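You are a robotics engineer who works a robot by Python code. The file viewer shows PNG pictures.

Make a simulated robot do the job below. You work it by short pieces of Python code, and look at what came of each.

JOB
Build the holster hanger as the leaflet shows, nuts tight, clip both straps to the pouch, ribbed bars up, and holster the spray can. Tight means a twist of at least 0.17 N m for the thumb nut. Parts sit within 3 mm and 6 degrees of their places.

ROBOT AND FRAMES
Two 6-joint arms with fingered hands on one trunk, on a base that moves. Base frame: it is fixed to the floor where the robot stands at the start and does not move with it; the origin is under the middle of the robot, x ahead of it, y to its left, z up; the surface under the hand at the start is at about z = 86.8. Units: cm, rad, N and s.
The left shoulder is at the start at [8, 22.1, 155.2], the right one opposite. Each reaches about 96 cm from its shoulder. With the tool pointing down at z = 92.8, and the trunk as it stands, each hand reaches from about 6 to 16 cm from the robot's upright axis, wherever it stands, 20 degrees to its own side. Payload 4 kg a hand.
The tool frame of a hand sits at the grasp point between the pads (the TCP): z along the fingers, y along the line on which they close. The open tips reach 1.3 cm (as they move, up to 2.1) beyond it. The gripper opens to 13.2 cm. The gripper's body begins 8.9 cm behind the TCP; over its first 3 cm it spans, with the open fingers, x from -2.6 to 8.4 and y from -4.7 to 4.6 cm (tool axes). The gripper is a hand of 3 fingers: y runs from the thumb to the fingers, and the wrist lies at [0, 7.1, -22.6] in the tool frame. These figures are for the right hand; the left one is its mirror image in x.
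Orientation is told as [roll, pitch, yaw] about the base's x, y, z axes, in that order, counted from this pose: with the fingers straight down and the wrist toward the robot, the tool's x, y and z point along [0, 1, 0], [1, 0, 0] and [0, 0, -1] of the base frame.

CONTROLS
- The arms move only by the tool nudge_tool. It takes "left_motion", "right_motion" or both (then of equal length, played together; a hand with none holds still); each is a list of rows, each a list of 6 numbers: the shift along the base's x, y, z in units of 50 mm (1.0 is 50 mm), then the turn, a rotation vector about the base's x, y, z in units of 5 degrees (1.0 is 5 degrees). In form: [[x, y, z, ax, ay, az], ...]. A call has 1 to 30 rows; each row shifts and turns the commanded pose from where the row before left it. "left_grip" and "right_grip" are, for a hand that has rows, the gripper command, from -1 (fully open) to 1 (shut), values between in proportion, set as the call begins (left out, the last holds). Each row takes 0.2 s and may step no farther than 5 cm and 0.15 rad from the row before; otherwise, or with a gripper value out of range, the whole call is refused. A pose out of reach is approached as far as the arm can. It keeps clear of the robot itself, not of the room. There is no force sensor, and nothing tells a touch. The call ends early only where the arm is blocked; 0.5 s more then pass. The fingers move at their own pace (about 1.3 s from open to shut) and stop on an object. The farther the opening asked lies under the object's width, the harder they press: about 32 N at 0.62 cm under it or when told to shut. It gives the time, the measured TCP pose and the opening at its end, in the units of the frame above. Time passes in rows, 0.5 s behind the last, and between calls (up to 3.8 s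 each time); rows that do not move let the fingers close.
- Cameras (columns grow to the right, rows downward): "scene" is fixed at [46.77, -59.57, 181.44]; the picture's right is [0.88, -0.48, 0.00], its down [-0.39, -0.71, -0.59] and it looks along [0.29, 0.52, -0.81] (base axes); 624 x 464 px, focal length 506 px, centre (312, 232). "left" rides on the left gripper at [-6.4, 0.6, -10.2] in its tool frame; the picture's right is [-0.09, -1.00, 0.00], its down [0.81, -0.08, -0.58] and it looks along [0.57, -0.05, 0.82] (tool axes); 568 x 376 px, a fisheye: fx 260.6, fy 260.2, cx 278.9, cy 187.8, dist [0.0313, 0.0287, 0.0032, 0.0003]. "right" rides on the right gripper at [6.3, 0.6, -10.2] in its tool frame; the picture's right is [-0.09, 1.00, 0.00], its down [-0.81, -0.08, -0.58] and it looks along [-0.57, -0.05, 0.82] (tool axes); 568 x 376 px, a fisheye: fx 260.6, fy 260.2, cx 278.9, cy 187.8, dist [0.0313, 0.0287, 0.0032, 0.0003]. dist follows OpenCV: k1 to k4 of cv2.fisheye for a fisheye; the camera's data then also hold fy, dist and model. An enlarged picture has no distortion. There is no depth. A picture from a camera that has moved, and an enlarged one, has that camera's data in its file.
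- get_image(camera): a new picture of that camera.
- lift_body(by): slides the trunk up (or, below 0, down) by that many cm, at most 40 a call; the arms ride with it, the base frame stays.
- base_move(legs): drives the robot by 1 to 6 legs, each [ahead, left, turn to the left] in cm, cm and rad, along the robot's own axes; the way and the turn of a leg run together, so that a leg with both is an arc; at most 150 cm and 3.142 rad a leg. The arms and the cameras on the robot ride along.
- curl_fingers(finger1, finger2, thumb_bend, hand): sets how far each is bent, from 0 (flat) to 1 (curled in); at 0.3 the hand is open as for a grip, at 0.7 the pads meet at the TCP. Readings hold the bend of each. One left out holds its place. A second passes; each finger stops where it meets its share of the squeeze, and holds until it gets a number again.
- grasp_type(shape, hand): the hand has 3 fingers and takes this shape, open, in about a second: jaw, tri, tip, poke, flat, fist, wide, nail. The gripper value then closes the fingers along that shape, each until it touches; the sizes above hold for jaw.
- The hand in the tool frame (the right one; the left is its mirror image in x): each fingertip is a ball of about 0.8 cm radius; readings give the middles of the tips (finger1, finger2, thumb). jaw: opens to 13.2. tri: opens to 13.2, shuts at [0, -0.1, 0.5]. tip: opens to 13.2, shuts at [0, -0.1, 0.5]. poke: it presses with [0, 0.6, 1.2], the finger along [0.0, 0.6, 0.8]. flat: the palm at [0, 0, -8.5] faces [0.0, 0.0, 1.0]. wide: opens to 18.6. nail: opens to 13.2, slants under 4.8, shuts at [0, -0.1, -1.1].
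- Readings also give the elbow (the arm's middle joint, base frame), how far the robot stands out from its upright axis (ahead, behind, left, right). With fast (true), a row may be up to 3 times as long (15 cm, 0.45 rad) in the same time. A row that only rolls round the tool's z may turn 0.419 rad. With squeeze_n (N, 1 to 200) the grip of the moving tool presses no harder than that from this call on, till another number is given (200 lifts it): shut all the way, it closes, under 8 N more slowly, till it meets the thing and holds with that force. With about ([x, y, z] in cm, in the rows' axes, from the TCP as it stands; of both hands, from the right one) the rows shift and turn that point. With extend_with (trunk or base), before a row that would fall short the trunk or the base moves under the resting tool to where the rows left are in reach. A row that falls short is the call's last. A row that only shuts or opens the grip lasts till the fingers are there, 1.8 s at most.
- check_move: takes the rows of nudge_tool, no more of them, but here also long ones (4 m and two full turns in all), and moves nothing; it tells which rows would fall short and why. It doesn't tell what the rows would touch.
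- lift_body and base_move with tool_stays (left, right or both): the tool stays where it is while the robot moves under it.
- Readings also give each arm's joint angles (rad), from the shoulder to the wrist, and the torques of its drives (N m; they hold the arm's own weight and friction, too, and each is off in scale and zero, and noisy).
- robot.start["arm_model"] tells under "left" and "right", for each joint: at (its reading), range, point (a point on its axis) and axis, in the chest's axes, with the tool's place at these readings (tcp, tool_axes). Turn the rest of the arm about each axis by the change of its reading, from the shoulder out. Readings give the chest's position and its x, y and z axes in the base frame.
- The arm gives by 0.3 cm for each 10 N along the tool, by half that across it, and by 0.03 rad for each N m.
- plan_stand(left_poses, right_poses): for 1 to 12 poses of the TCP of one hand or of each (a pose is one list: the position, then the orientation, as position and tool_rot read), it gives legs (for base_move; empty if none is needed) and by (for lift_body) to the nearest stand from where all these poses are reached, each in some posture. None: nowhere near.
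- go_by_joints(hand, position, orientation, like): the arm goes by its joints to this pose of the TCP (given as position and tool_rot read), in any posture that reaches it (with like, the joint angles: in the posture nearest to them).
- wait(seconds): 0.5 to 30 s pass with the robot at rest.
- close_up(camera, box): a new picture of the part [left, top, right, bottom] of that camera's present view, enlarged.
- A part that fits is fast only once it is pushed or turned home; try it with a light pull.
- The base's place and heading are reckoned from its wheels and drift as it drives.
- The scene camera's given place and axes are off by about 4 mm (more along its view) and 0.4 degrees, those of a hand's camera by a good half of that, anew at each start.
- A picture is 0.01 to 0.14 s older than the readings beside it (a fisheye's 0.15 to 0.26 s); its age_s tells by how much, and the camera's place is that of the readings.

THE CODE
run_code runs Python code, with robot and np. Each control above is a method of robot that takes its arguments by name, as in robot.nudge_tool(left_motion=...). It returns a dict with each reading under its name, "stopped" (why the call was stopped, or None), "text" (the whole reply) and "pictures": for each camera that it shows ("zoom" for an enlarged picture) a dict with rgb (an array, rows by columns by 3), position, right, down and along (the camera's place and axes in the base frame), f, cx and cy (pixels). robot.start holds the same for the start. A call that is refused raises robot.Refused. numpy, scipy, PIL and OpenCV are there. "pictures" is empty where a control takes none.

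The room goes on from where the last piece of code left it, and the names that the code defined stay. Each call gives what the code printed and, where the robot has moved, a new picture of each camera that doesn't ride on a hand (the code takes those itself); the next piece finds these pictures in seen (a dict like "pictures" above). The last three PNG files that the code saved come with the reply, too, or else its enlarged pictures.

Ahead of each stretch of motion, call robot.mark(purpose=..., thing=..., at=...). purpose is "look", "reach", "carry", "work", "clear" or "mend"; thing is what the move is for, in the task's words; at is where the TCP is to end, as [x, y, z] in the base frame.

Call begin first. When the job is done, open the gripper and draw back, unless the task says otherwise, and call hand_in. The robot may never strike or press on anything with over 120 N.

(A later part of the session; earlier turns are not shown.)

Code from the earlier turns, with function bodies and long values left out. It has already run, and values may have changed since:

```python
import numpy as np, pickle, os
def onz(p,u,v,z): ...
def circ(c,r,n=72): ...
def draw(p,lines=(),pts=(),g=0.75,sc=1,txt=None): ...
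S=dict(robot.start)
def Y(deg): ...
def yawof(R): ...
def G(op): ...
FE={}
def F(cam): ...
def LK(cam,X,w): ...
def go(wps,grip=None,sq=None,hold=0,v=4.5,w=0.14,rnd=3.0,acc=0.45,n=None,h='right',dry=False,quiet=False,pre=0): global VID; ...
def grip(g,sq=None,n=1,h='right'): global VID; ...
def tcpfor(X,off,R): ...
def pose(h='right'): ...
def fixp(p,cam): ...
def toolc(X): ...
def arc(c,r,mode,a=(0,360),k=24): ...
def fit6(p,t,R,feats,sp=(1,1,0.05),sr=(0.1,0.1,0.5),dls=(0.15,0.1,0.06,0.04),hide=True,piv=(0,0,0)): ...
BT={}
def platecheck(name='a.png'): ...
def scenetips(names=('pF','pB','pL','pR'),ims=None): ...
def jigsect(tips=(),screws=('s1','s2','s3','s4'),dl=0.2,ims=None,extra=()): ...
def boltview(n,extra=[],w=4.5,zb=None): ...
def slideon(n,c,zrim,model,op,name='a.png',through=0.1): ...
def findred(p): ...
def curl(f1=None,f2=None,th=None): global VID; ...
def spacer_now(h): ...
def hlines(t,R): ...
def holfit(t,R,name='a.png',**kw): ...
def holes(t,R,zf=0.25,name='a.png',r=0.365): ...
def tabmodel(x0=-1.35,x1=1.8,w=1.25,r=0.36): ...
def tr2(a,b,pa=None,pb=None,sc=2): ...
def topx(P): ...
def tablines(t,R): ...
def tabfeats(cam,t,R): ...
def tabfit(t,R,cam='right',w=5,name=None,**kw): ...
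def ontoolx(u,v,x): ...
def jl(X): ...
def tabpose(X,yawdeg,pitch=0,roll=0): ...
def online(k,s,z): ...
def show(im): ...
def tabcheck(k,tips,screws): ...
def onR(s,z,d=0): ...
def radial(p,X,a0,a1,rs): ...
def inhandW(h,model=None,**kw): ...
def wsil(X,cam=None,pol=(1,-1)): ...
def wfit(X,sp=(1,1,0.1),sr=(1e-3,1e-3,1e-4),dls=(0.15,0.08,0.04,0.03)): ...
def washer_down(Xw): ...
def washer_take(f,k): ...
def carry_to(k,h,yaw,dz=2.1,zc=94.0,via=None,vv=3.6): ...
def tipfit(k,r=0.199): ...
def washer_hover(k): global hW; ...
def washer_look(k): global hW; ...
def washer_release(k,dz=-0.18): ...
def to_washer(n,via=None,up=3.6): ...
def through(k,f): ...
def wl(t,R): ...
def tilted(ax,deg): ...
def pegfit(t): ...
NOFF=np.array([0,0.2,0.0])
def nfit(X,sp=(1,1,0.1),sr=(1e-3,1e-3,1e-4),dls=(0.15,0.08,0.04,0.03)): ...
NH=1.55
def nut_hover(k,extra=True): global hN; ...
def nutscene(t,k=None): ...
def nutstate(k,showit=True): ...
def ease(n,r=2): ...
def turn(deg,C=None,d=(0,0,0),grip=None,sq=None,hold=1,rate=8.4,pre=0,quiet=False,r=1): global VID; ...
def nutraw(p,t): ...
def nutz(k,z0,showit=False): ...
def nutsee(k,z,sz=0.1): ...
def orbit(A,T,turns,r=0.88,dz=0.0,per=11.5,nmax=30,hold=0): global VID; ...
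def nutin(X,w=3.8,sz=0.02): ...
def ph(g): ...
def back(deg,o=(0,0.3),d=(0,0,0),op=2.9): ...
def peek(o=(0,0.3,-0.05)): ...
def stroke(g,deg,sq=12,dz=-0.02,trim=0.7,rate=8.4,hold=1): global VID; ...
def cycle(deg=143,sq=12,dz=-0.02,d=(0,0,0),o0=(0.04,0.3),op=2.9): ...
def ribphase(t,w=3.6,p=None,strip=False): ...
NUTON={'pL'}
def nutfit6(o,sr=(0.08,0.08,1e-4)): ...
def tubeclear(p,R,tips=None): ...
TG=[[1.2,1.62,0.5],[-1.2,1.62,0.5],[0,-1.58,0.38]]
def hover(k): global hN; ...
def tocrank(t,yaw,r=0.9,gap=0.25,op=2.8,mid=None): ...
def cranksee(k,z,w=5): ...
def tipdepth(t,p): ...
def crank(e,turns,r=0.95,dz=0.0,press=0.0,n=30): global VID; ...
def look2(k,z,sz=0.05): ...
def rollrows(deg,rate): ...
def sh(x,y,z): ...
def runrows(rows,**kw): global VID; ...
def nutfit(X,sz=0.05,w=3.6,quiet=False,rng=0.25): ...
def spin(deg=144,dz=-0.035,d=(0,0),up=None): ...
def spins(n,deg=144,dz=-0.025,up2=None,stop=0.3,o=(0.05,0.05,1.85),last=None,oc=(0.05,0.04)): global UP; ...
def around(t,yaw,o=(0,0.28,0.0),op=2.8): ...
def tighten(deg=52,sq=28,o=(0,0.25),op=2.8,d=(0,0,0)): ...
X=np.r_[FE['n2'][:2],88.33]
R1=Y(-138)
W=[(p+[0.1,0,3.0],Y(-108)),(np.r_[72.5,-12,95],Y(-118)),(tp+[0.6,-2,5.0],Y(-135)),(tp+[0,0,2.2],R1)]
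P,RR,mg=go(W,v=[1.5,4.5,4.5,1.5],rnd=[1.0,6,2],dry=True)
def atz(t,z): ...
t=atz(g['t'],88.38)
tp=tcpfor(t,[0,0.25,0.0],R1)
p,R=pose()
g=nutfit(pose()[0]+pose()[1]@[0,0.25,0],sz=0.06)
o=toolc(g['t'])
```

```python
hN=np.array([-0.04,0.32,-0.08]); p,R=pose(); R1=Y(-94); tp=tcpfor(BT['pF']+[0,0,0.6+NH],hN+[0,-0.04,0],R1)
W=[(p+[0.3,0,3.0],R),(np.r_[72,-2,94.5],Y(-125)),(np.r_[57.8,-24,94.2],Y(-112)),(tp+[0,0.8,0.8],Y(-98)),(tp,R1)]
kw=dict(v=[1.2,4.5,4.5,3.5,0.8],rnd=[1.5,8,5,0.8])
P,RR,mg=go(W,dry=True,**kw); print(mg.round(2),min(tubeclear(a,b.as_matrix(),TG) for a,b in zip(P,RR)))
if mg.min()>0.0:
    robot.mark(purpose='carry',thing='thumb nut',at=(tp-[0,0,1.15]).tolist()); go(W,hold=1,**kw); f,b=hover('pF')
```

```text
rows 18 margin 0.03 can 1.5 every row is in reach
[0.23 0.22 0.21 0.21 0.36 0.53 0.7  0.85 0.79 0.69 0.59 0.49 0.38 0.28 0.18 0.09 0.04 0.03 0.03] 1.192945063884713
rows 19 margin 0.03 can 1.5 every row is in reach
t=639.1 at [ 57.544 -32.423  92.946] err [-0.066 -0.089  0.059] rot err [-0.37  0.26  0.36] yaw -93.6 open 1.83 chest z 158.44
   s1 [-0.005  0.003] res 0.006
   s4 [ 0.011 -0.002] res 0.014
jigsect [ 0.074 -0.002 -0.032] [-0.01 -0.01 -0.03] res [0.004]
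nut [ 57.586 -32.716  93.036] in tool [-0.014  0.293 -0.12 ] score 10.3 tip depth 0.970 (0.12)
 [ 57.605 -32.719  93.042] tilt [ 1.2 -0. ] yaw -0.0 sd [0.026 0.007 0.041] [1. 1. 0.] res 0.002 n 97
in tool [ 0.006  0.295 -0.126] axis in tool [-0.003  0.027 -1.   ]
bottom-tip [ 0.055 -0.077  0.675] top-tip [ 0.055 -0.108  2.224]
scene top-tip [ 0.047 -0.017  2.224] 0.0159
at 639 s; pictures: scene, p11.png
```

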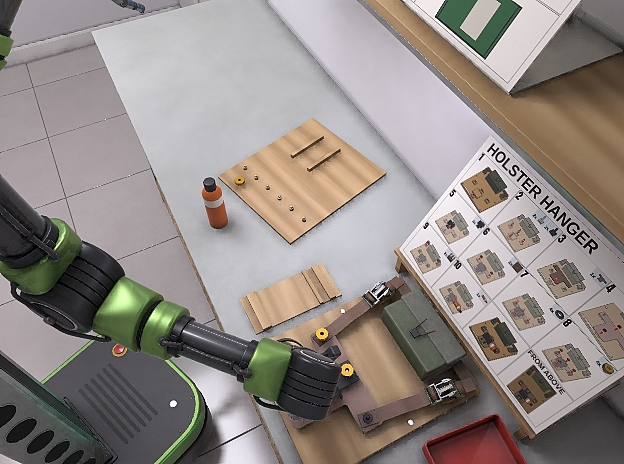

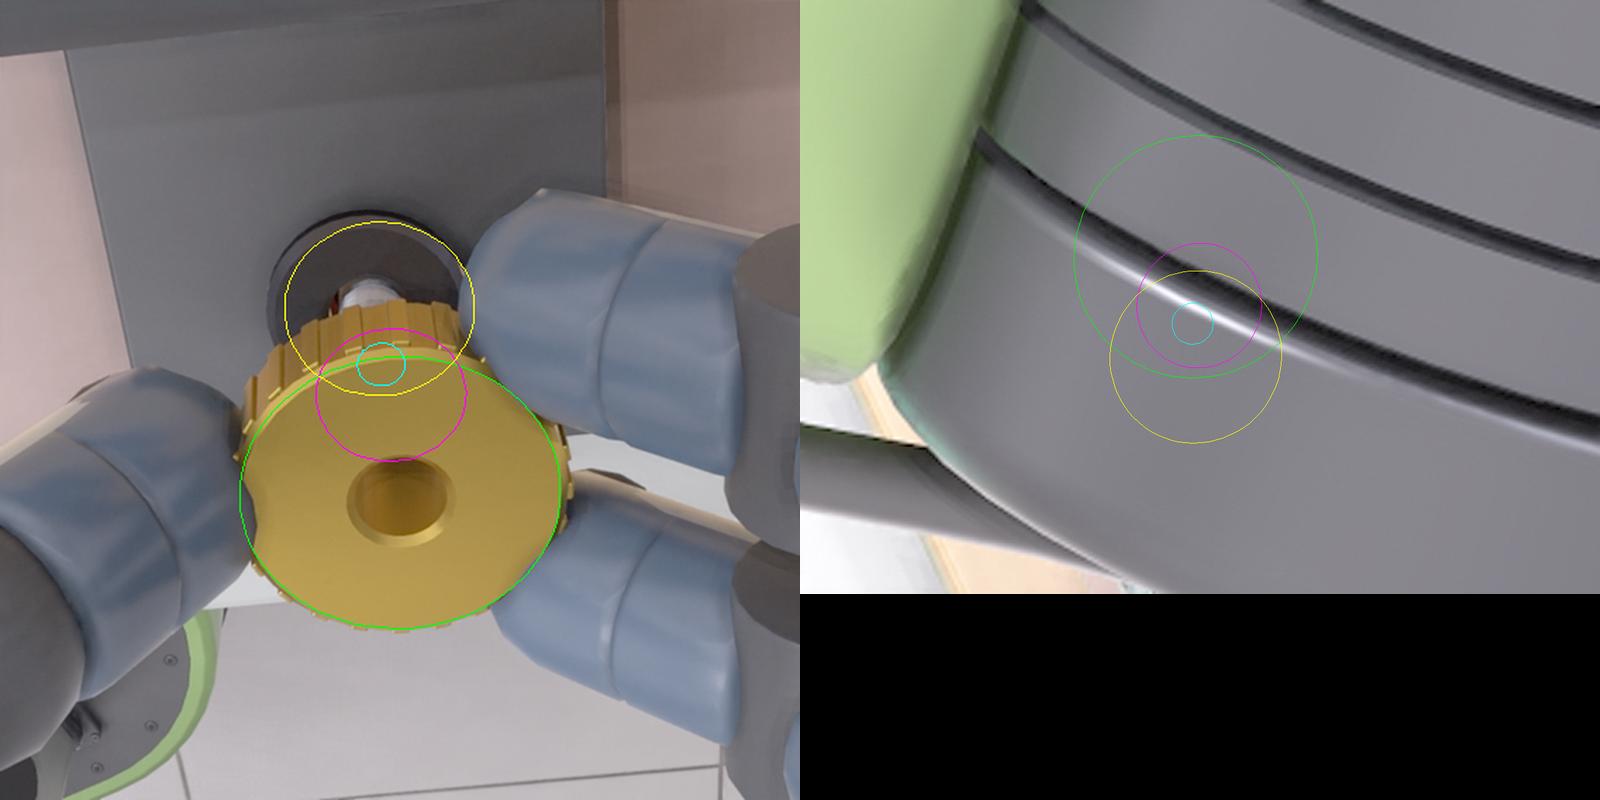

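```python
pic=LK('right',f['t']-[0,0,1.3],6); s_=pic['rgb'].shape[1]/800
W0=np.r_[BT['pF'][:2],89.82]
def washerfit(W0):
    pic=LK('right',W0,3.6); u=(pic['position']-W0)[:2]; a=np.degrees(np.arctan2(u[1],u[0]))
    w=fit6(pic,W0,np.eye(3),[arc([0,0,-0.24],0.86,1,a=(a-45,a+60),k=30)],sp=(1,1,1e-3),sr=(1e-4,1e-4,1e-4),dls=(0.2,0.1,0.05,0.03)); print('washer',w['t']-W0,w['res'])
    return w['t'],draw(pic,[circ(w['t']-[0,0,0.24],0.86)],[w['E']],g=0.5)
wt0,iw=washerfit(W0); bolt=np.r_[onz(pic,370*s_,308*s_,89.82)[:2],BT['pF'][2]]; print('bolt',bolt-BT['pF'],'bottom-bolt',b-bolt); dW=bolt-wt0
p,R=pose(); tq0=np.array(S['right_joint torques']); e=-(b-bolt); e[2]=0
go([(p+e+[0,0,-0.15],R),(p+e+[0,0,-0.62],R)],v=0.25,rnd=0.1,hold=1); print(np.array(S['right_joint torques'])-tq0)
f,b=hover('pF'); wt1,iw1=washerfit(wt0); print('bottom-bolt',b-(wt1+dW)); show([iw,iw1])
```

```text
washer [0.026 0.117 0.   ] 0.004260289896215016
bolt [0.058 0.083 0.   ] bottom-bolt [-0.003 -0.159  0.675]
rows 6 margin 0.03 can 34.6 every row is in reach
t=640.4 at [ 57.643 -32.14   92.37 ] err [0.022 0.126 0.076] rot err [0.03 0.11 0.01] yaw -93.7 open 1.83 chest z 158.44
[ 0.78  0.11 -0.39 -0.01  0.14  0.32 -0.02]
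   s1 [ 0.003 -0.003] res 0.007
   s4 [0.041 0.015] res 0.012
jigsect [-0.026  0.017  0.028] [0.02 0.01 0.01] res [0.003]
nut [ 57.592 -32.412  92.533] in tool [-0.007  0.292 -0.133] score 10.7 tip depth 0.975 (0.13)
 [ 57.609 -32.419  92.539] tilt [1.3 0.2] yaw 0.0 sd [0.026 0.007 0.04 ] [1. 1. 0.] res 0.003 n 97
in tool [ 0.011  0.298 -0.139] axis in tool [-0.001  0.029 -1.   ]
bottom-tip [0.055 0.227 0.172] top-tip [0.059 0.191 1.721]
scene top-tip [0.031 0.157 1.721] 0.0147
washer [ 0.027 -0.013  0.   ] 0.003673556589368331
bottom-bolt [-0.031  0.158  0.172]
at 640 s; pictures: scene, p0.png, p1.png
```

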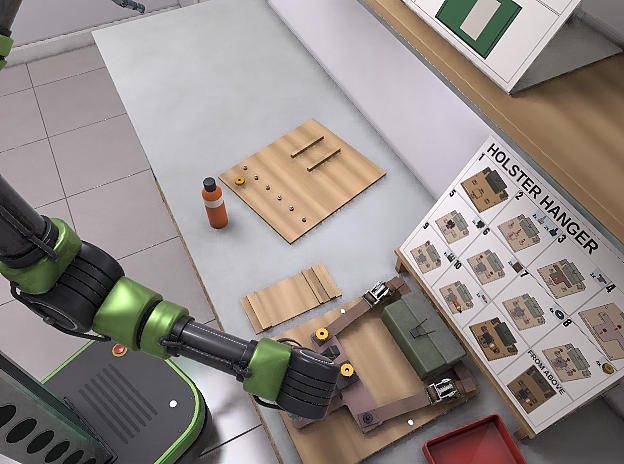

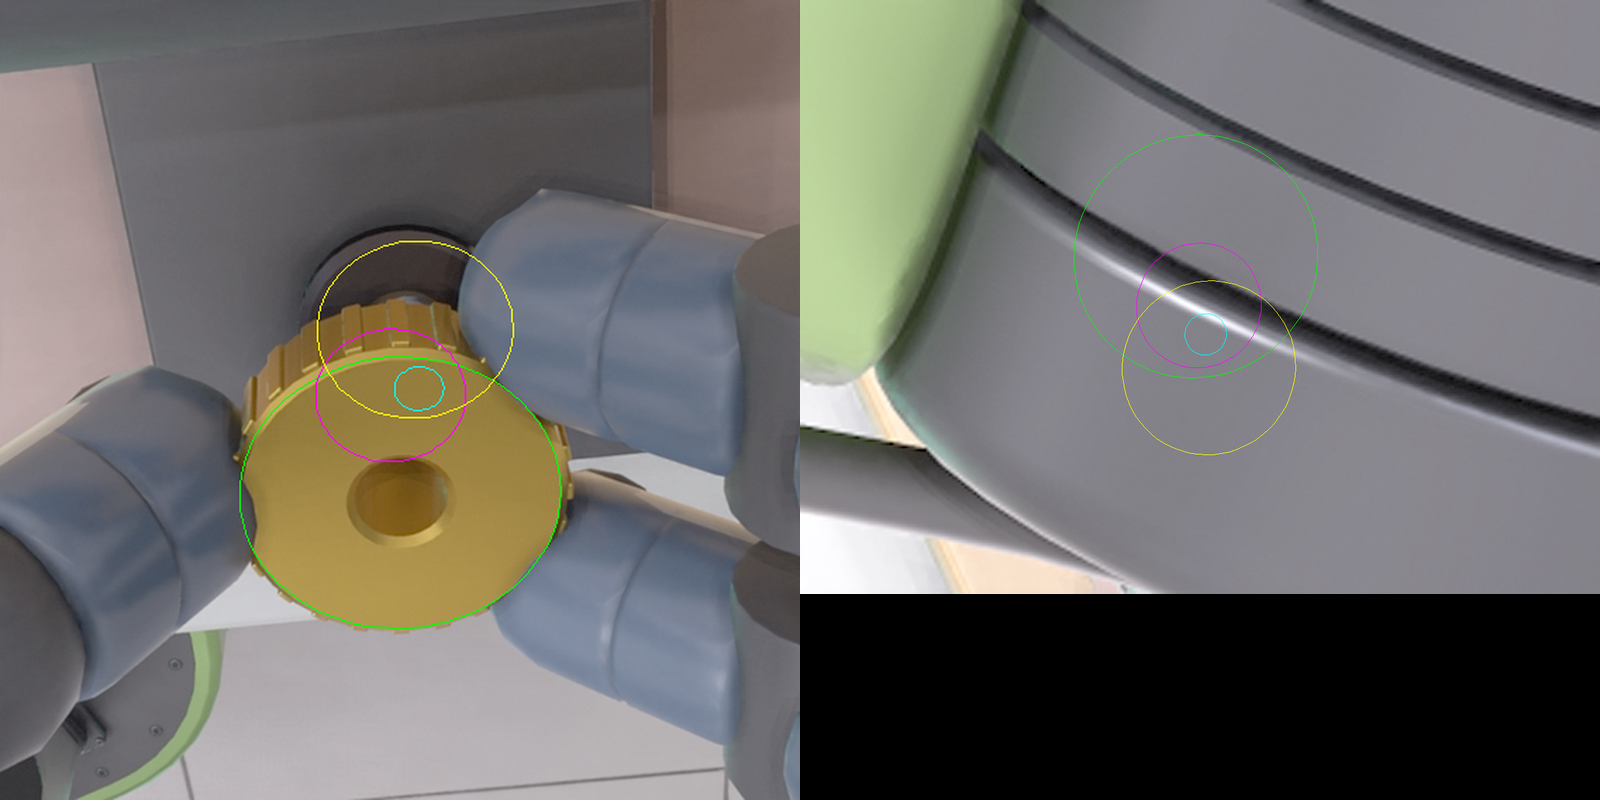

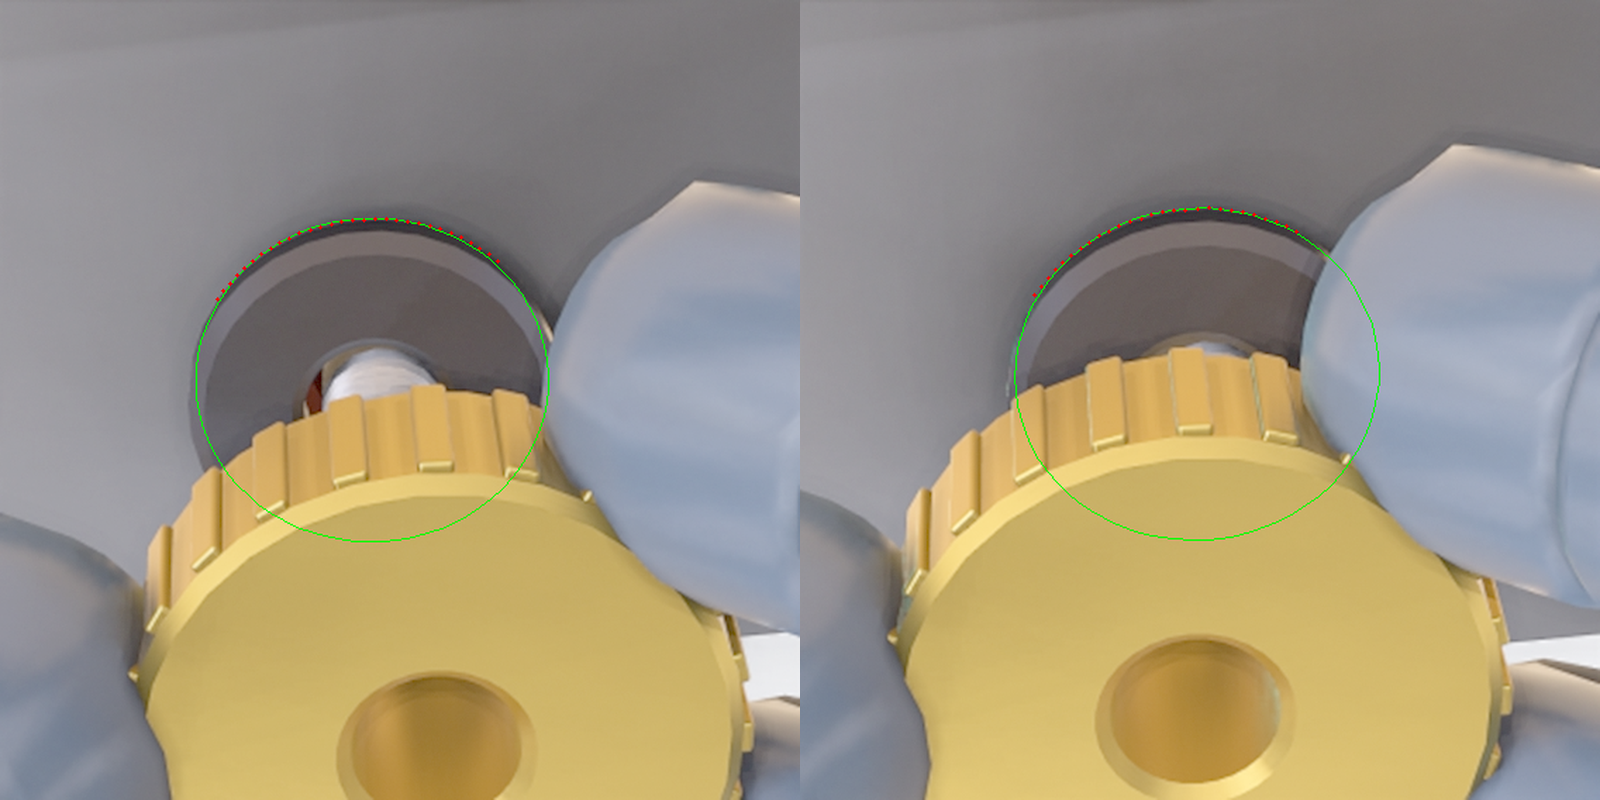

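```python
p,R=pose()
go([(p+[0.02,-0.11,-0.05],R),(p+[0.02,-0.11,-0.85],R)],v=0.2,rnd=0.05,hold=1); print(np.array(S['right_joint torques'])-tq0)
g=peek((0,0.3,-0.14)); print('top-tip',g['t']-BT['pF']); wt1,iw1=washerfit(wt0); print(g['t']-wt1-dW); show([g['im'],iw1])
```

```text
rows 8 margin 0.04 can 34.6 every row is in reach
t=642.1 at [ 57.658 -32.345  91.599] err [ 0.022 -0.113  0.05 ] rot err [-0.06 -0.07  0.02] yaw -93.6 open 1.79 chest z 158.45
[-0.04 -0.82  0.01 -1.03 -0.06  0.19 -0.05]
nut [ 57.673 -32.551  91.8  ] in tool [ 0.026  0.206 -0.2  ] score 11.5 tip depth 0.960 (0.16)
rib 6.7 in hand 10.3 (q 0.50) tips [[1.17, 1.57, 0.36], [-1.25, 1.56, 0.38], [-0.05, -1.6, 0.4]]
top-tip [0.123 0.06  0.982]
washer [ 0.078 -0.069  0.   ] 0.0045532767902267636
[-0.014  0.046  0.982]
at 642 s; pictures: scene, p2.png
```

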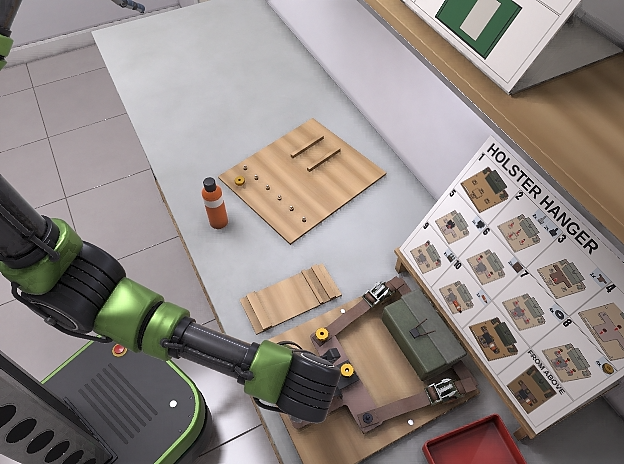

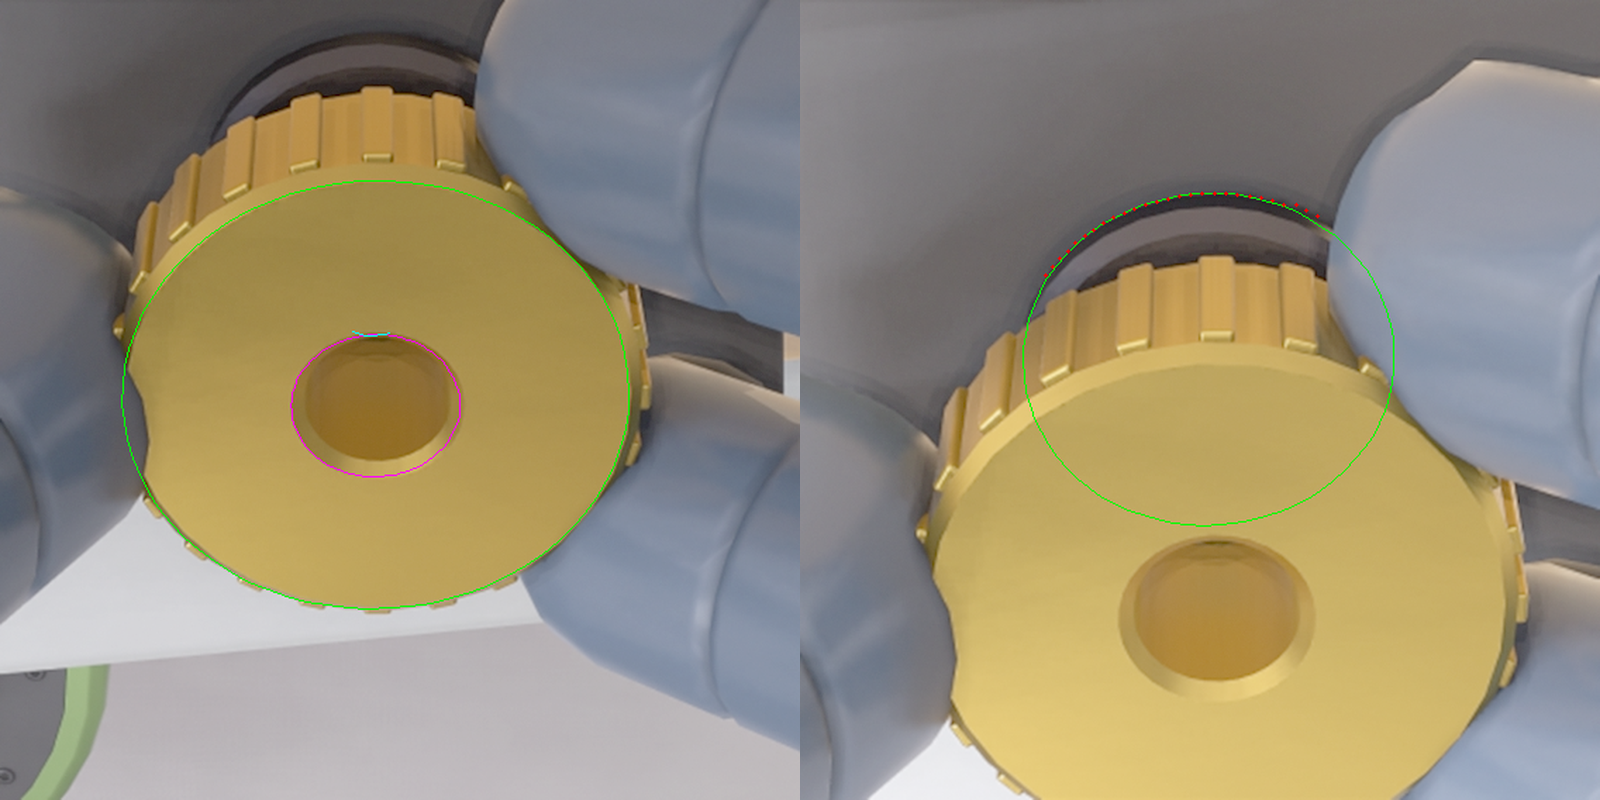

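```python
robot.mark(purpose='work',thing='thumb nut',at=(BT['pF']+[0,0,2.0]).tolist())
turn(-38,C=g['t'],d=(0,0,-0.1)); g=peek((0,0.25,-0.2)); i0=g['im']
def toclutch(t,yaw,h=2.0):
    p,R=pose(); R1=Y(yaw); tp=tcpfor(t,[0.03,0.04,h],R1); y0=yawof(R)
    go([(np.r_[p[:2],p[2]+1.0],Y(y0+(yaw-y0)*0.5)),(tp,R1)],v=[0.8,0.8],rnd=0.5,hold=0,grip=G(2.8),sq=200,pre=2)
    curl(0.695,0.695,0.665)
    g=nutfit(t,sz=0.15); return g
g=toclutch(g['t'],-97); show([i0,g['im']])
```

```text
t=643.8 [ 57.8   -32.383  91.588] yaw -131.5 open 1.84 tq [0.31, 7.1, -0.63, 4.82, 0.27, -0.36, -0.1] q [1.248, 0.03, 0.0, 1.449, 0.679, -1.62, 1.374] chest 158.5
nut [ 57.62  -32.569  91.765] in tool [-0.012  0.26  -0.175] score 20.4 tip depth 0.920 (0.20)
rib 0.4 in hand 11.9 (q 0.75) tips [[1.17, 1.57, 0.36], [-1.14, 1.67, 0.35], [-0.05, -1.6, 0.4]]
rows 8 margin 0.03 can 34.5 every row is in reach
t=646.6 at [ 57.546 -32.471  93.622] err [-0.049  0.055 -0.142] rot err [-0.17 -0.14 -0.36] yaw -97.4 open 2.78 chest z 158.51
t=647.5 [ 57.571 -32.374  93.537] rpy [  0.17  -0.11 -97.23] open 1.32 tips [[1.24, 1.03, 0.55], [-1.15, 1.02, 0.5], [0.0, -1.54, 0.39]] bend [0.69, 0.69, 0.65] chest [14.55, 10.94, 158.51]
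nut [ 57.68  -32.601  91.845] in tool [0.133 0.207 1.692] score 13.1 tip depth 0.695 (0.08)
at 648 s; pictures: scene, p3.png
```

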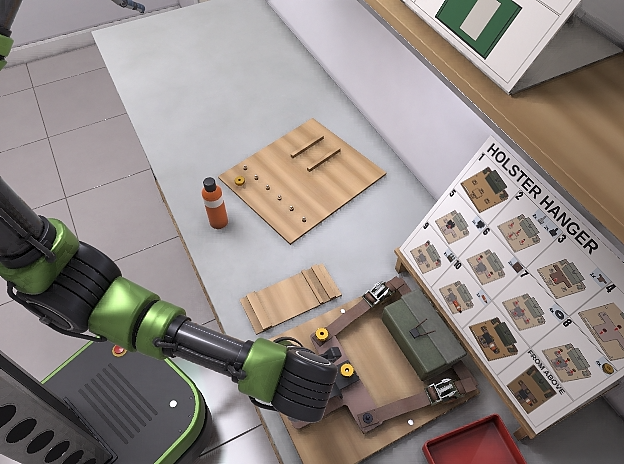

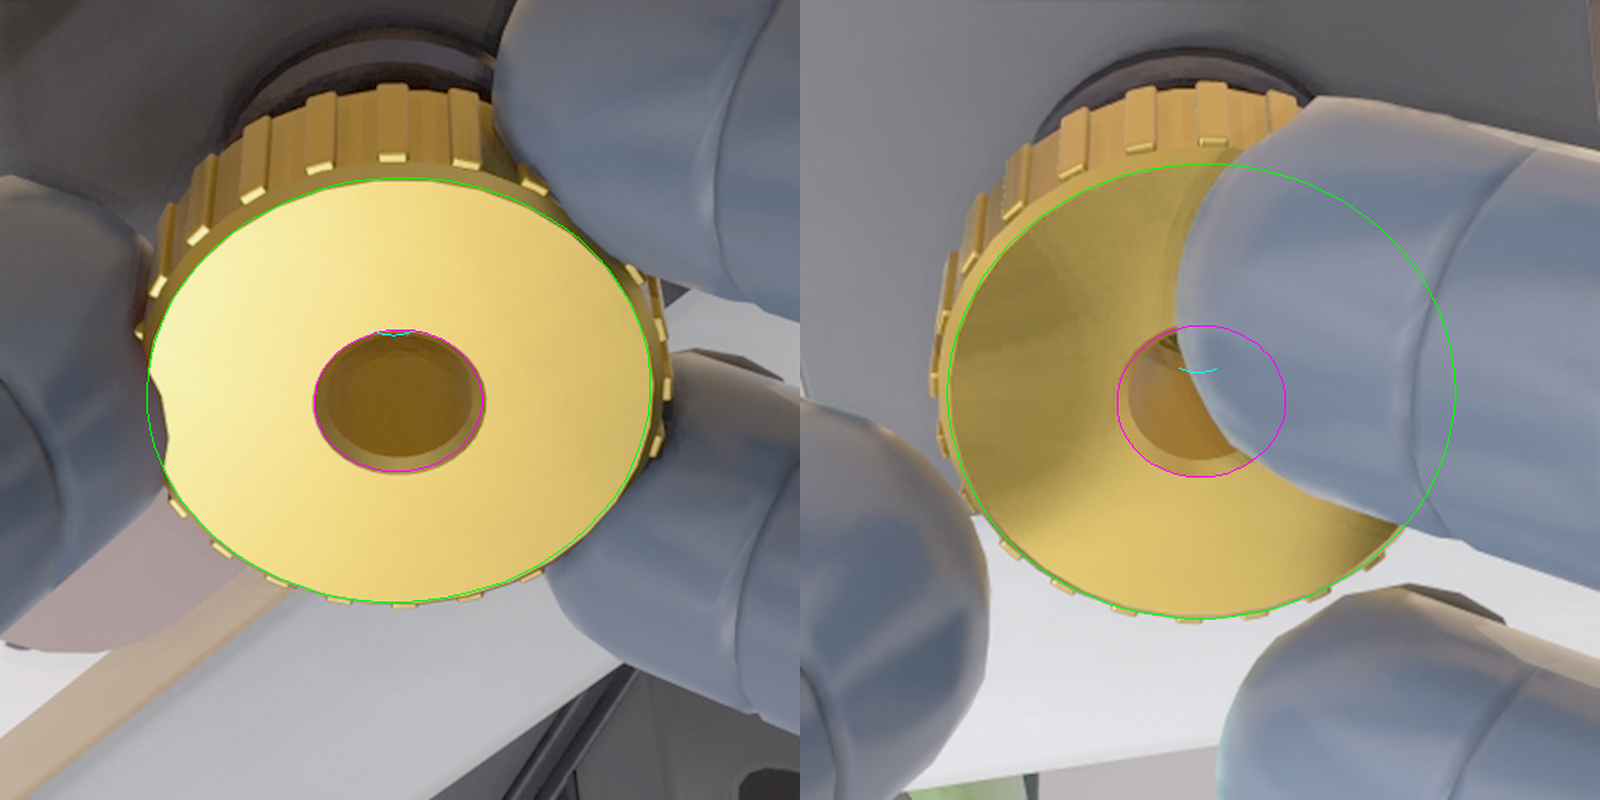

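```python
dd=pose()[1]@[0.06,0.14,0]
runrows([sh(dd[0],dd[1],-0.45),sh(0,0,-0.42),rollrows(-116,14.5),sh(0,0,1.0),rollrows(116,23.5)]); UP=1.0
g=nutfit(pose()[0]+pose()[1]@[0.05,0.05,1.85],sz=0.15)
g=spins(3,deg=116,dz=-0.025,last=g)
```

```text
t=651.8 [ 57.641 -32.599  93.686] yaw -97.5 tq [0.58, 11.24, 0.18, 6.37, 0.29, -0.54, -0.22] tips [[1.21, 0.87, 0.41], [-1.15, 1.02, 0.5], [0.0, -1.54, 0.39]] chest 158.51
nut [ 57.645 -32.649  91.878] in tool [0.004 0.059 1.808] score 14.0 tip depth 0.885 (0.09)
t=655.8 [ 57.58  -32.489  93.693] yaw -97.3 tq [-0.21, 11.17, 0.24, 6.26, 0.2, -0.61, -0.11] tips [[1.19, 0.98, 0.59], [-1.15, 1.02, 0.5], [0.03, -1.45, 0.4]] chest 158.51
nut [ 57.586 -32.548  91.897] in tool [0.011 0.066 1.796] score 13.1 tip depth 0.860 (0.13)
rib 0.1
t=659.8 [ 57.632 -32.652  93.659] yaw -97.4 tq [0.54, 11.01, -0.4, 6.64, 0.13, -0.56, -0.23] tips [[1.24, 1.01, 0.46], [-1.15, 1.02, 0.5], [0.02, -1.56, 0.54]] chest 158.51
nut [ 57.627 -32.668  91.826] in tool [-0.009  0.028  1.833] score 12.8 tip depth 0.845 (0.13)
rib 5.8
t=663.9 [ 57.607 -32.606  93.708] yaw -97.3 tq [0.98, 11.04, -0.64, 5.42, 0.23, -0.61, -0.21] tips [[1.21, 0.99, 0.49], [-1.17, 0.99, 0.56], [-0.08, -1.6, 0.4]] chest 158.51
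nut [ 57.634 -32.663  91.859] in tool [0.03  0.06  1.849] score 13.2 tip depth 0.820 (0.20)
rib 6.2
at 664 s; pictures: scene, p4.png
```

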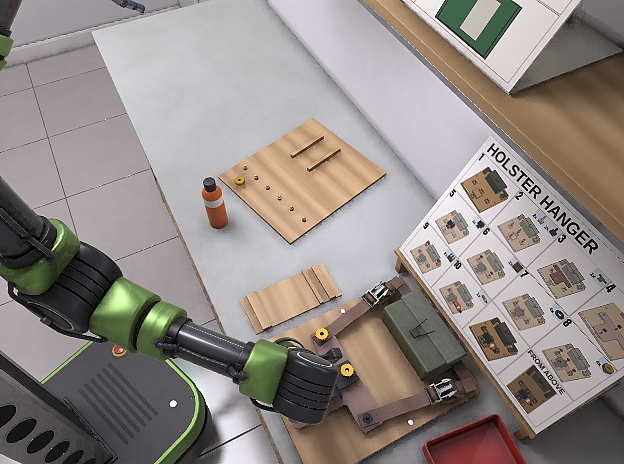

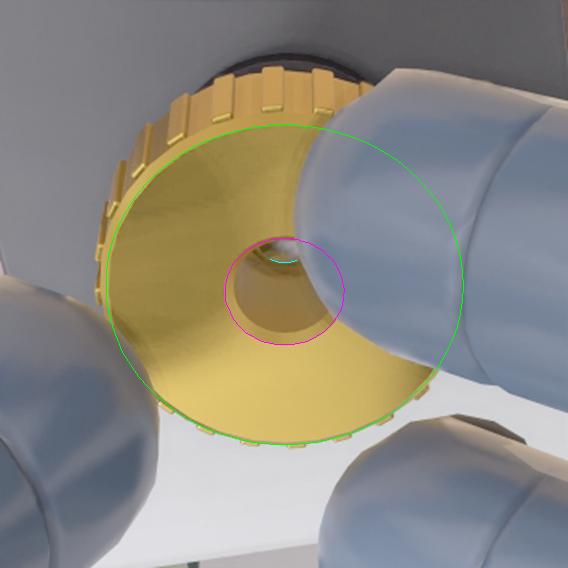

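```python
g=spins(10,deg=116,dz=-0.026,last=g,stop=0.605)
```

```text
t=667.9 [ 57.688 -32.581  93.679] yaw -97.4 tq [-0.41, 11.17, -0.83, 6.22, 0.23, -0.53, -0.1] tips [[1.24, 0.9, 0.63], [-1.19, 0.95, 0.6], [-0.08, -1.6, 0.4]] chest 158.51
nut [ 57.706 -32.6    91.82 ] in tool [0.015 0.027 1.859] score 13.0 tip depth 0.800 (0.16)
rib 3.7
t=671.9 [ 57.557 -32.593  93.623] yaw -97.4 tq [0.04, 10.87, -0.32, 5.82, 0.18, -0.69, -0.18] tips [[1.27, 1.01, 0.53], [-1.25, 1.0, 0.49], [-0.08, -1.6, 0.4]] chest 158.51
nut [ 57.588 -32.598  91.777] in tool [0.028 0.007 1.847] score 13.1 tip depth 0.775 (0.25)
rib 7.0
t=675.9 [ 57.561 -32.532  93.572] yaw -97.4 tq [0.05, 10.83, -0.24, 6.18, 0.18, -0.51, -0.25] tips [[1.24, 0.99, 0.7], [-1.25, 1.0, 0.49], [-0.08, -1.6, 0.4]] chest 158.51
nut [ 57.644 -32.607  91.702] in tool [0.084 0.069 1.871] score 12.9 tip depth 0.750 (0.24)
rib 9.6
t=679.9 [ 57.672 -32.577  93.614] yaw -97.4 tq [0.16, 11.01, -0.72, 7.18, 0.24, -0.71, -0.18] tips [[1.24, 0.98, 0.46], [-1.25, 1.0, 0.49], [-0.08, -1.6, 0.4]] chest 158.51
nut [ 57.694 -32.601  91.784] in tool [0.02  0.033 1.83 ] score 12.7 tip depth 0.720 (0.28)
rib 9.8
t=683.9 [ 57.698 -32.468  93.546] yaw -97.4 tq [0.68, 11.05, -1.01, 6.52, 0.26, -0.72, -0.17] tips [[1.24, 0.98, 0.46], [-1.25, 1.0, 0.49], [-0.08, -1.6, 0.4]] chest 158.51
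nut [ 57.666 -32.585  91.733] in tool [-0.022  0.131  1.812] score 12.8 tip depth 0.690 (0.22)
rib 0.3
t=687.9 [ 57.59  -32.529  93.57 ] yaw -97.5 tq [0.03, 11.81, -0.17, 6.18, 0.05, -0.64, -0.32] tips [[1.2, 0.92, 0.43], [-1.25, 1.0, 0.49], [-0.08, -1.6, 0.4]] chest 158.51
nut [ 57.618 -32.576  91.736] in tool [0.029 0.054 1.834] score 13.2 tip depth 0.670 (0.22)
rib 12.8
t=691.9 [ 57.548 -32.567  93.535] yaw -97.4 tq [-0.24, 11.17, -1.0, 6.19, 0.12, -0.6, -0.23] tips [[1.2, 0.92, 0.43], [-1.27, 0.94, 0.6], [-0.08, -1.6, 0.4]] chest 158.51
nut [ 57.581 -32.57   91.685] in tool [0.027 0.012 1.85 ] score 13.7 tip depth 0.645 (0.30)
rib 6.6
t=695.9 [ 57.566 -32.542  93.47 ] yaw -97.4 tq [0.12, 10.77, -0.68, 6.44, 0.2, -0.57, -0.26] tips [[1.2, 0.93, 0.5], [-1.14, 1.03, 0.48], [-0.02, -1.5, 0.34]] chest 158.51
nut [ 57.563 -32.585  91.622] in tool [-0.     0.057  1.847] score 12.7 tip depth 0.615 (0.32)
rib 12.4
t=699.8 [ 57.597 -32.579  93.476] yaw -97.4 tq [-0.08, 11.42, -0.61, 6.44, 0.17, -0.45, -0.23] tips [[1.21, 0.94, 0.48], [-1.19, 0.92, 0.6], [0.01, -1.58, 0.53]] chest 158.51
nut [ 57.673 -32.568  91.652] in tool [ 0.067 -0.009  1.824] score 12.4 tip depth 0.595 (0.34)
rib 3.1
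at 700 s; pictures: scene, p5.png
```

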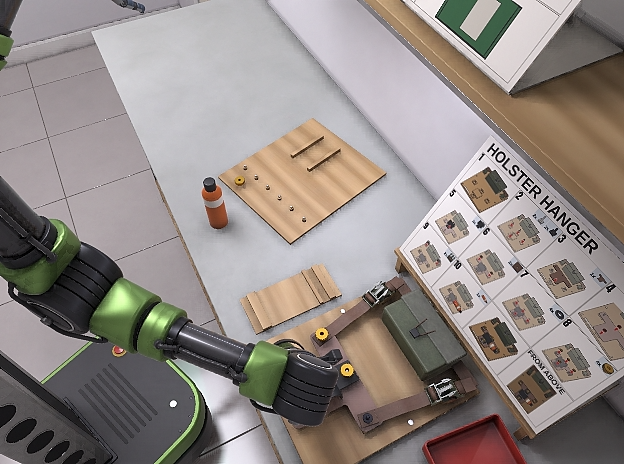

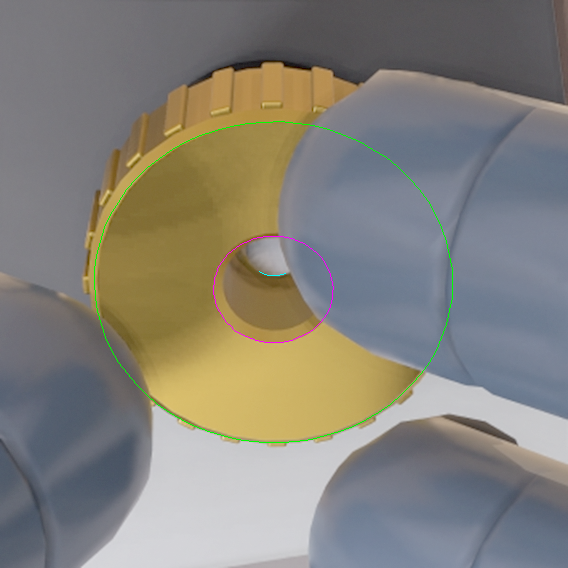

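```python
g=spins(1,deg=116,dz=-0.04,last=g)
g=around(atz(g['t'],g['t'][2]-0.13),-88); show(g['im'])
```

```text
t=703.9 [ 57.496 -32.58   93.4  ] yaw -97.4 tq [0.35, 11.22, -0.35, 6.44, 0.28, -0.54, -0.21] tips [[1.22, 1.01, 0.53], [-1.24, 0.94, 0.54], [0.0, -1.67, 0.37]] chest 158.51
nut [ 57.552 -32.622  91.639] in tool [0.054 0.045 1.761] score 13.1 tip depth 0.585 (0.36)
rib 11.0
tube 0.832048863083443
rows 8 margin -0.0 can 34.7 every row is in reach
t=705.6 at [ 57.667 -32.223  91.476] err [ 0.191  0.104 -0.033] rot err [-0.21  0.22  0.05] yaw -87.9 open 2.69 chest z 158.51
nut [ 57.698 -32.489  91.402] in tool [0.021 0.267 0.075] score 10.6 tip depth 0.575 (0.35)
rib 10.9 in hand 8.8 (q 0.53) tips [[1.2, 2.19, 0.45], [-1.17, 2.23, 0.45], [0.06, -2.31, 0.34]]
at 706 s; pictures: scene, p6.png, p7.png
```

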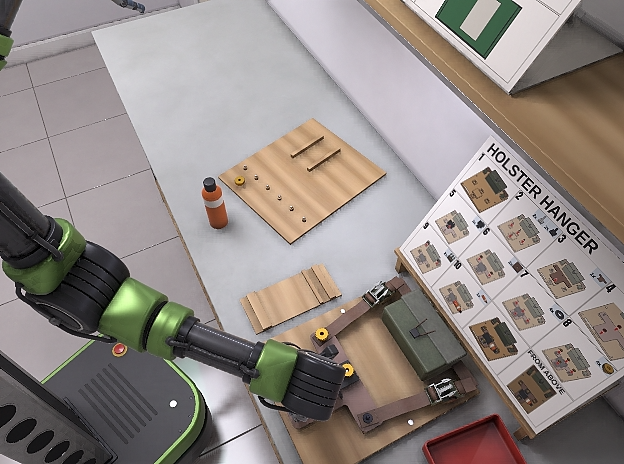

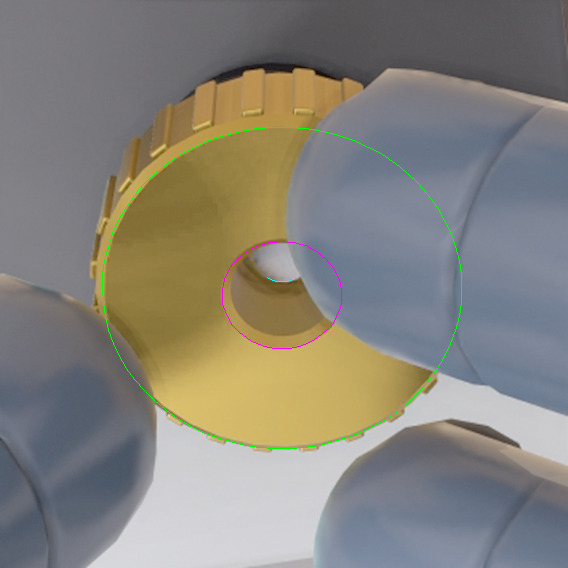

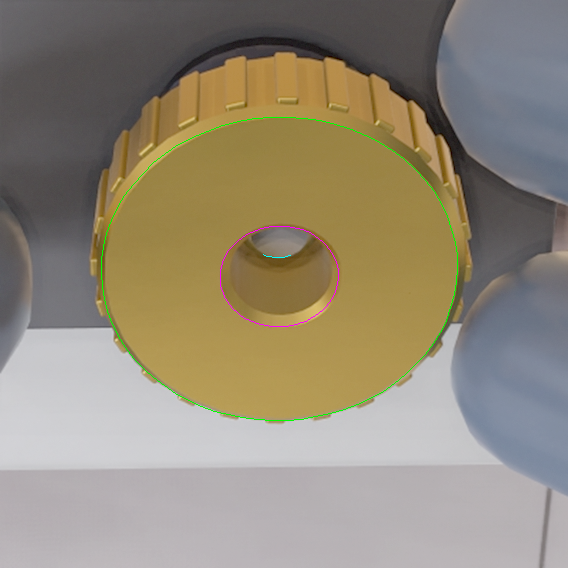

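```python
def twist(g,deg,sq=28):
    i0=g['im']; a0=ribphase(g['t'])[0]; r0=S['right_tool_rot'][2]; y0=yawof(pose()[1]); d0=g['d']
    stroke(g,deg,sq=sq,dz=0,trim=0.3,rate=7,hold=0); wu=(S['right_tool_rot'][2]-(r0-np.radians(deg))+np.pi)%(2*np.pi)-np.pi; g=peek((0,0.25,0.03)); a1=ribphase(g['t'])[0]
    nt=(a0-a1)%15; ht=((y0-yawof(pose()[1]))%360)%15; sl=(ht-nt+7.5)%15-7.5
    print('wind-up %.4f nut turned (mod 15) %.1f; hand %.1f; slip %.1f'%(wu,nt,ht,sl)); g['slip']=sl; g['nt']=nt; g['pair']=[i0,g['im']]; return g
g=twist(g,38)
for i in range(3):
    if abs(g['slip'])>2.5: break
    back(38,o=(0,0.26),op=2.8); g=peek((0,0.25,0.03)); g=twist(g,38)
show(g['pair'])
```

```text
t=708.8 [ 57.79  -32.355  91.422] yaw -125.76 open 1.72 tq [2.15, 9.1, -1.11, 6.93, 0.21, -0.23, 0.05] J7 1.292
nut [ 57.605 -32.616  91.54 ] in tool [ 0.001  0.32  -0.118] score 18.4 tip depth 0.545 (0.45)
rib 5.0 in hand 10.7 (q 0.75) tips [[1.14, 1.59, 0.44], [-1.19, 1.58, 0.31], [0.02, -1.39, 0.35]]
wind-up 0.0012 nut turned (mod 15) 5.9; hand 7.8; slip 1.9
t=711.9 [ 57.543 -32.354  91.468] yaw -87.9 open 2.82 tq [0.85, 11.13, -0.44, 6.04, 0.28, -0.65, -0.09] q [1.19, 0.15, 0.0, 1.3, 0.457, -1.983, 0.754] chest 158.45
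nut [ 57.599 -32.622  91.529] in tool [ 0.046  0.271 -0.06 ] score 10.2 tip depth 0.565 (0.36)
rib 5.1 in hand 2.9 (q 0.50) tips [[1.2, 2.2, 0.53], [-1.2, 2.23, 0.48], [0.02, -2.3, 0.51]]
t=715.2 [ 57.85  -32.269  91.318] yaw -125.50 open 1.51 tq [1.6, 10.19, -0.59, 6.03, 0.4, -0.46, 0.11] J7 1.286
nut [ 57.645 -32.536  91.387] in tool [-0.012  0.337 -0.067] score 18.4 tip depth 0.540 (0.46)
rib 0.1 in hand 5.6 (q 0.76) tips [[1.22, 1.6, 0.56], [-1.17, 1.61, 0.48], [0.04, -1.35, 0.28]]
wind-up 0.0082 nut turned (mod 15) 5.0; hand 7.6; slip 2.7
at 715 s; pictures: scene, p8.png
```

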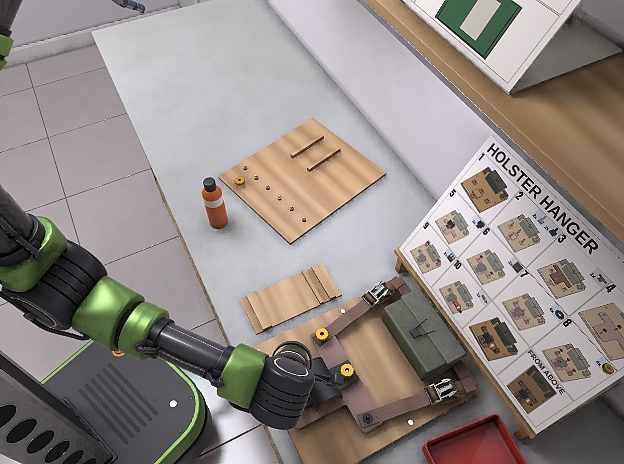

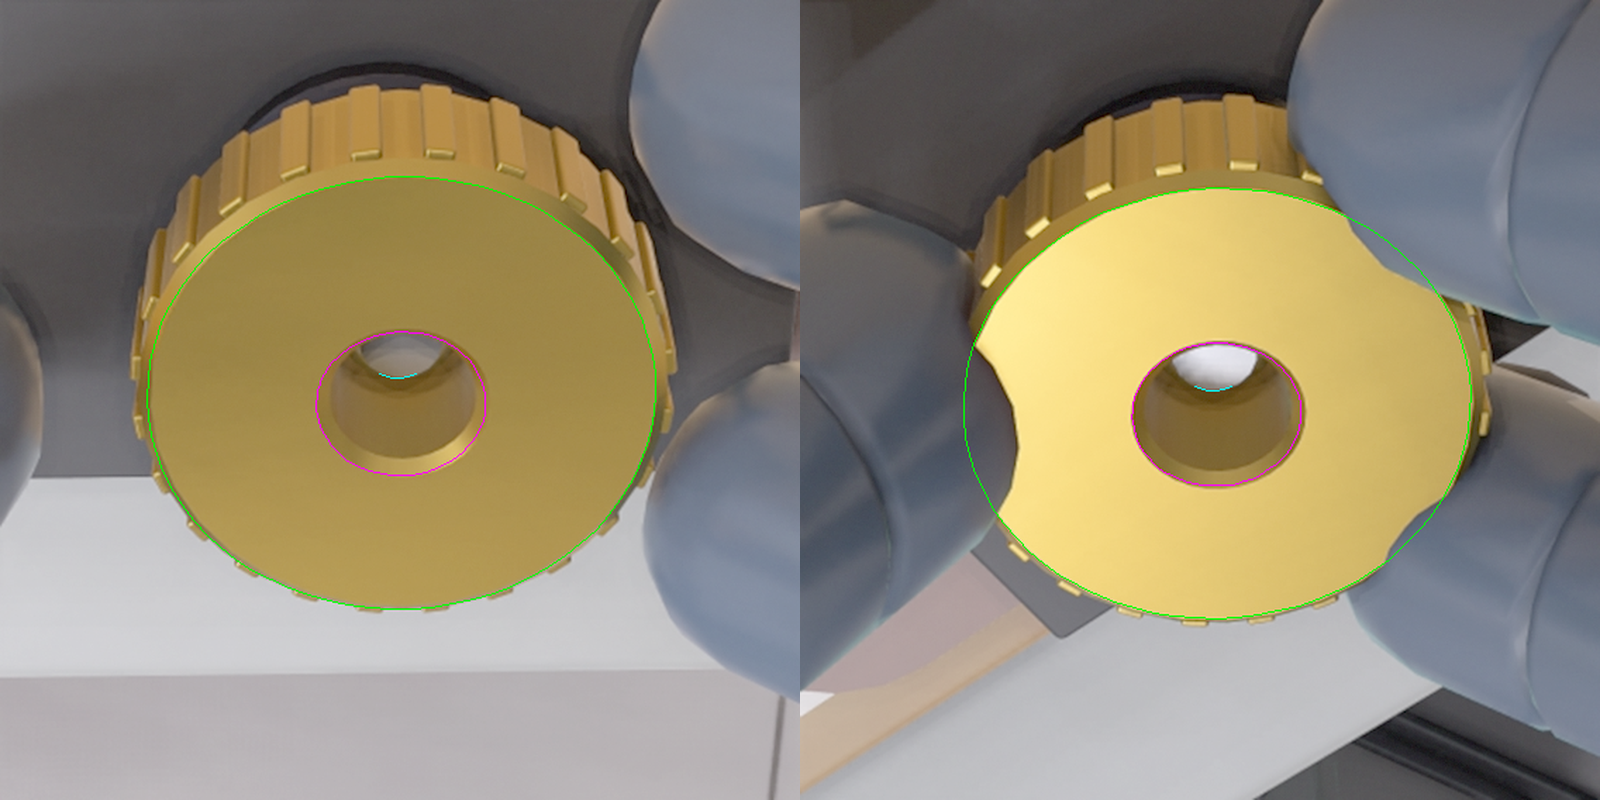

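```python
back(38,o=(0,0.26),op=2.8); g=peek((0,0.25,0.03)); g=twist(g,38); show(g['pair'])
```

```text
t=718.2 [ 57.627 -32.293  91.487] yaw -88.0 open 2.83 tq [0.15, 12.14, -0.64, 6.41, 0.15, -0.7, -0.26] q [1.187, 0.148, 0.0, 1.302, 0.461, -1.979, 0.759] chest 158.45
nut [ 57.626 -32.601  91.564] in tool [-0.012  0.308 -0.076] score 10.1 tip depth 0.560 (0.38)
rib 1.3 in hand 14.2 (q 0.53) tips [[1.22, 2.23, 0.48], [-1.27, 2.19, 0.58], [-0.06, -2.4, 0.43]]
t=721.8 [ 57.808 -32.517  91.4  ] yaw -125.68 open 1.67 tq [-0.38, 10.4, -0.63, 6.87, 0.64, -0.64, -0.06] J7 1.293
nut [ 57.601 -32.72   91.484] in tool [-0.05   0.286 -0.081] score 18.1 tip depth 0.535 (0.46)
rib 11.5 in hand 2.2 (q 0.78) tips [[1.15, 1.47, 0.58], [-1.14, 1.54, 0.48], [0.05, -1.59, 0.26]]
wind-up 0.0062 nut turned (mod 15) 4.7; hand 7.7; slip 3.0
at 722 s; pictures: scene, p9.png
```

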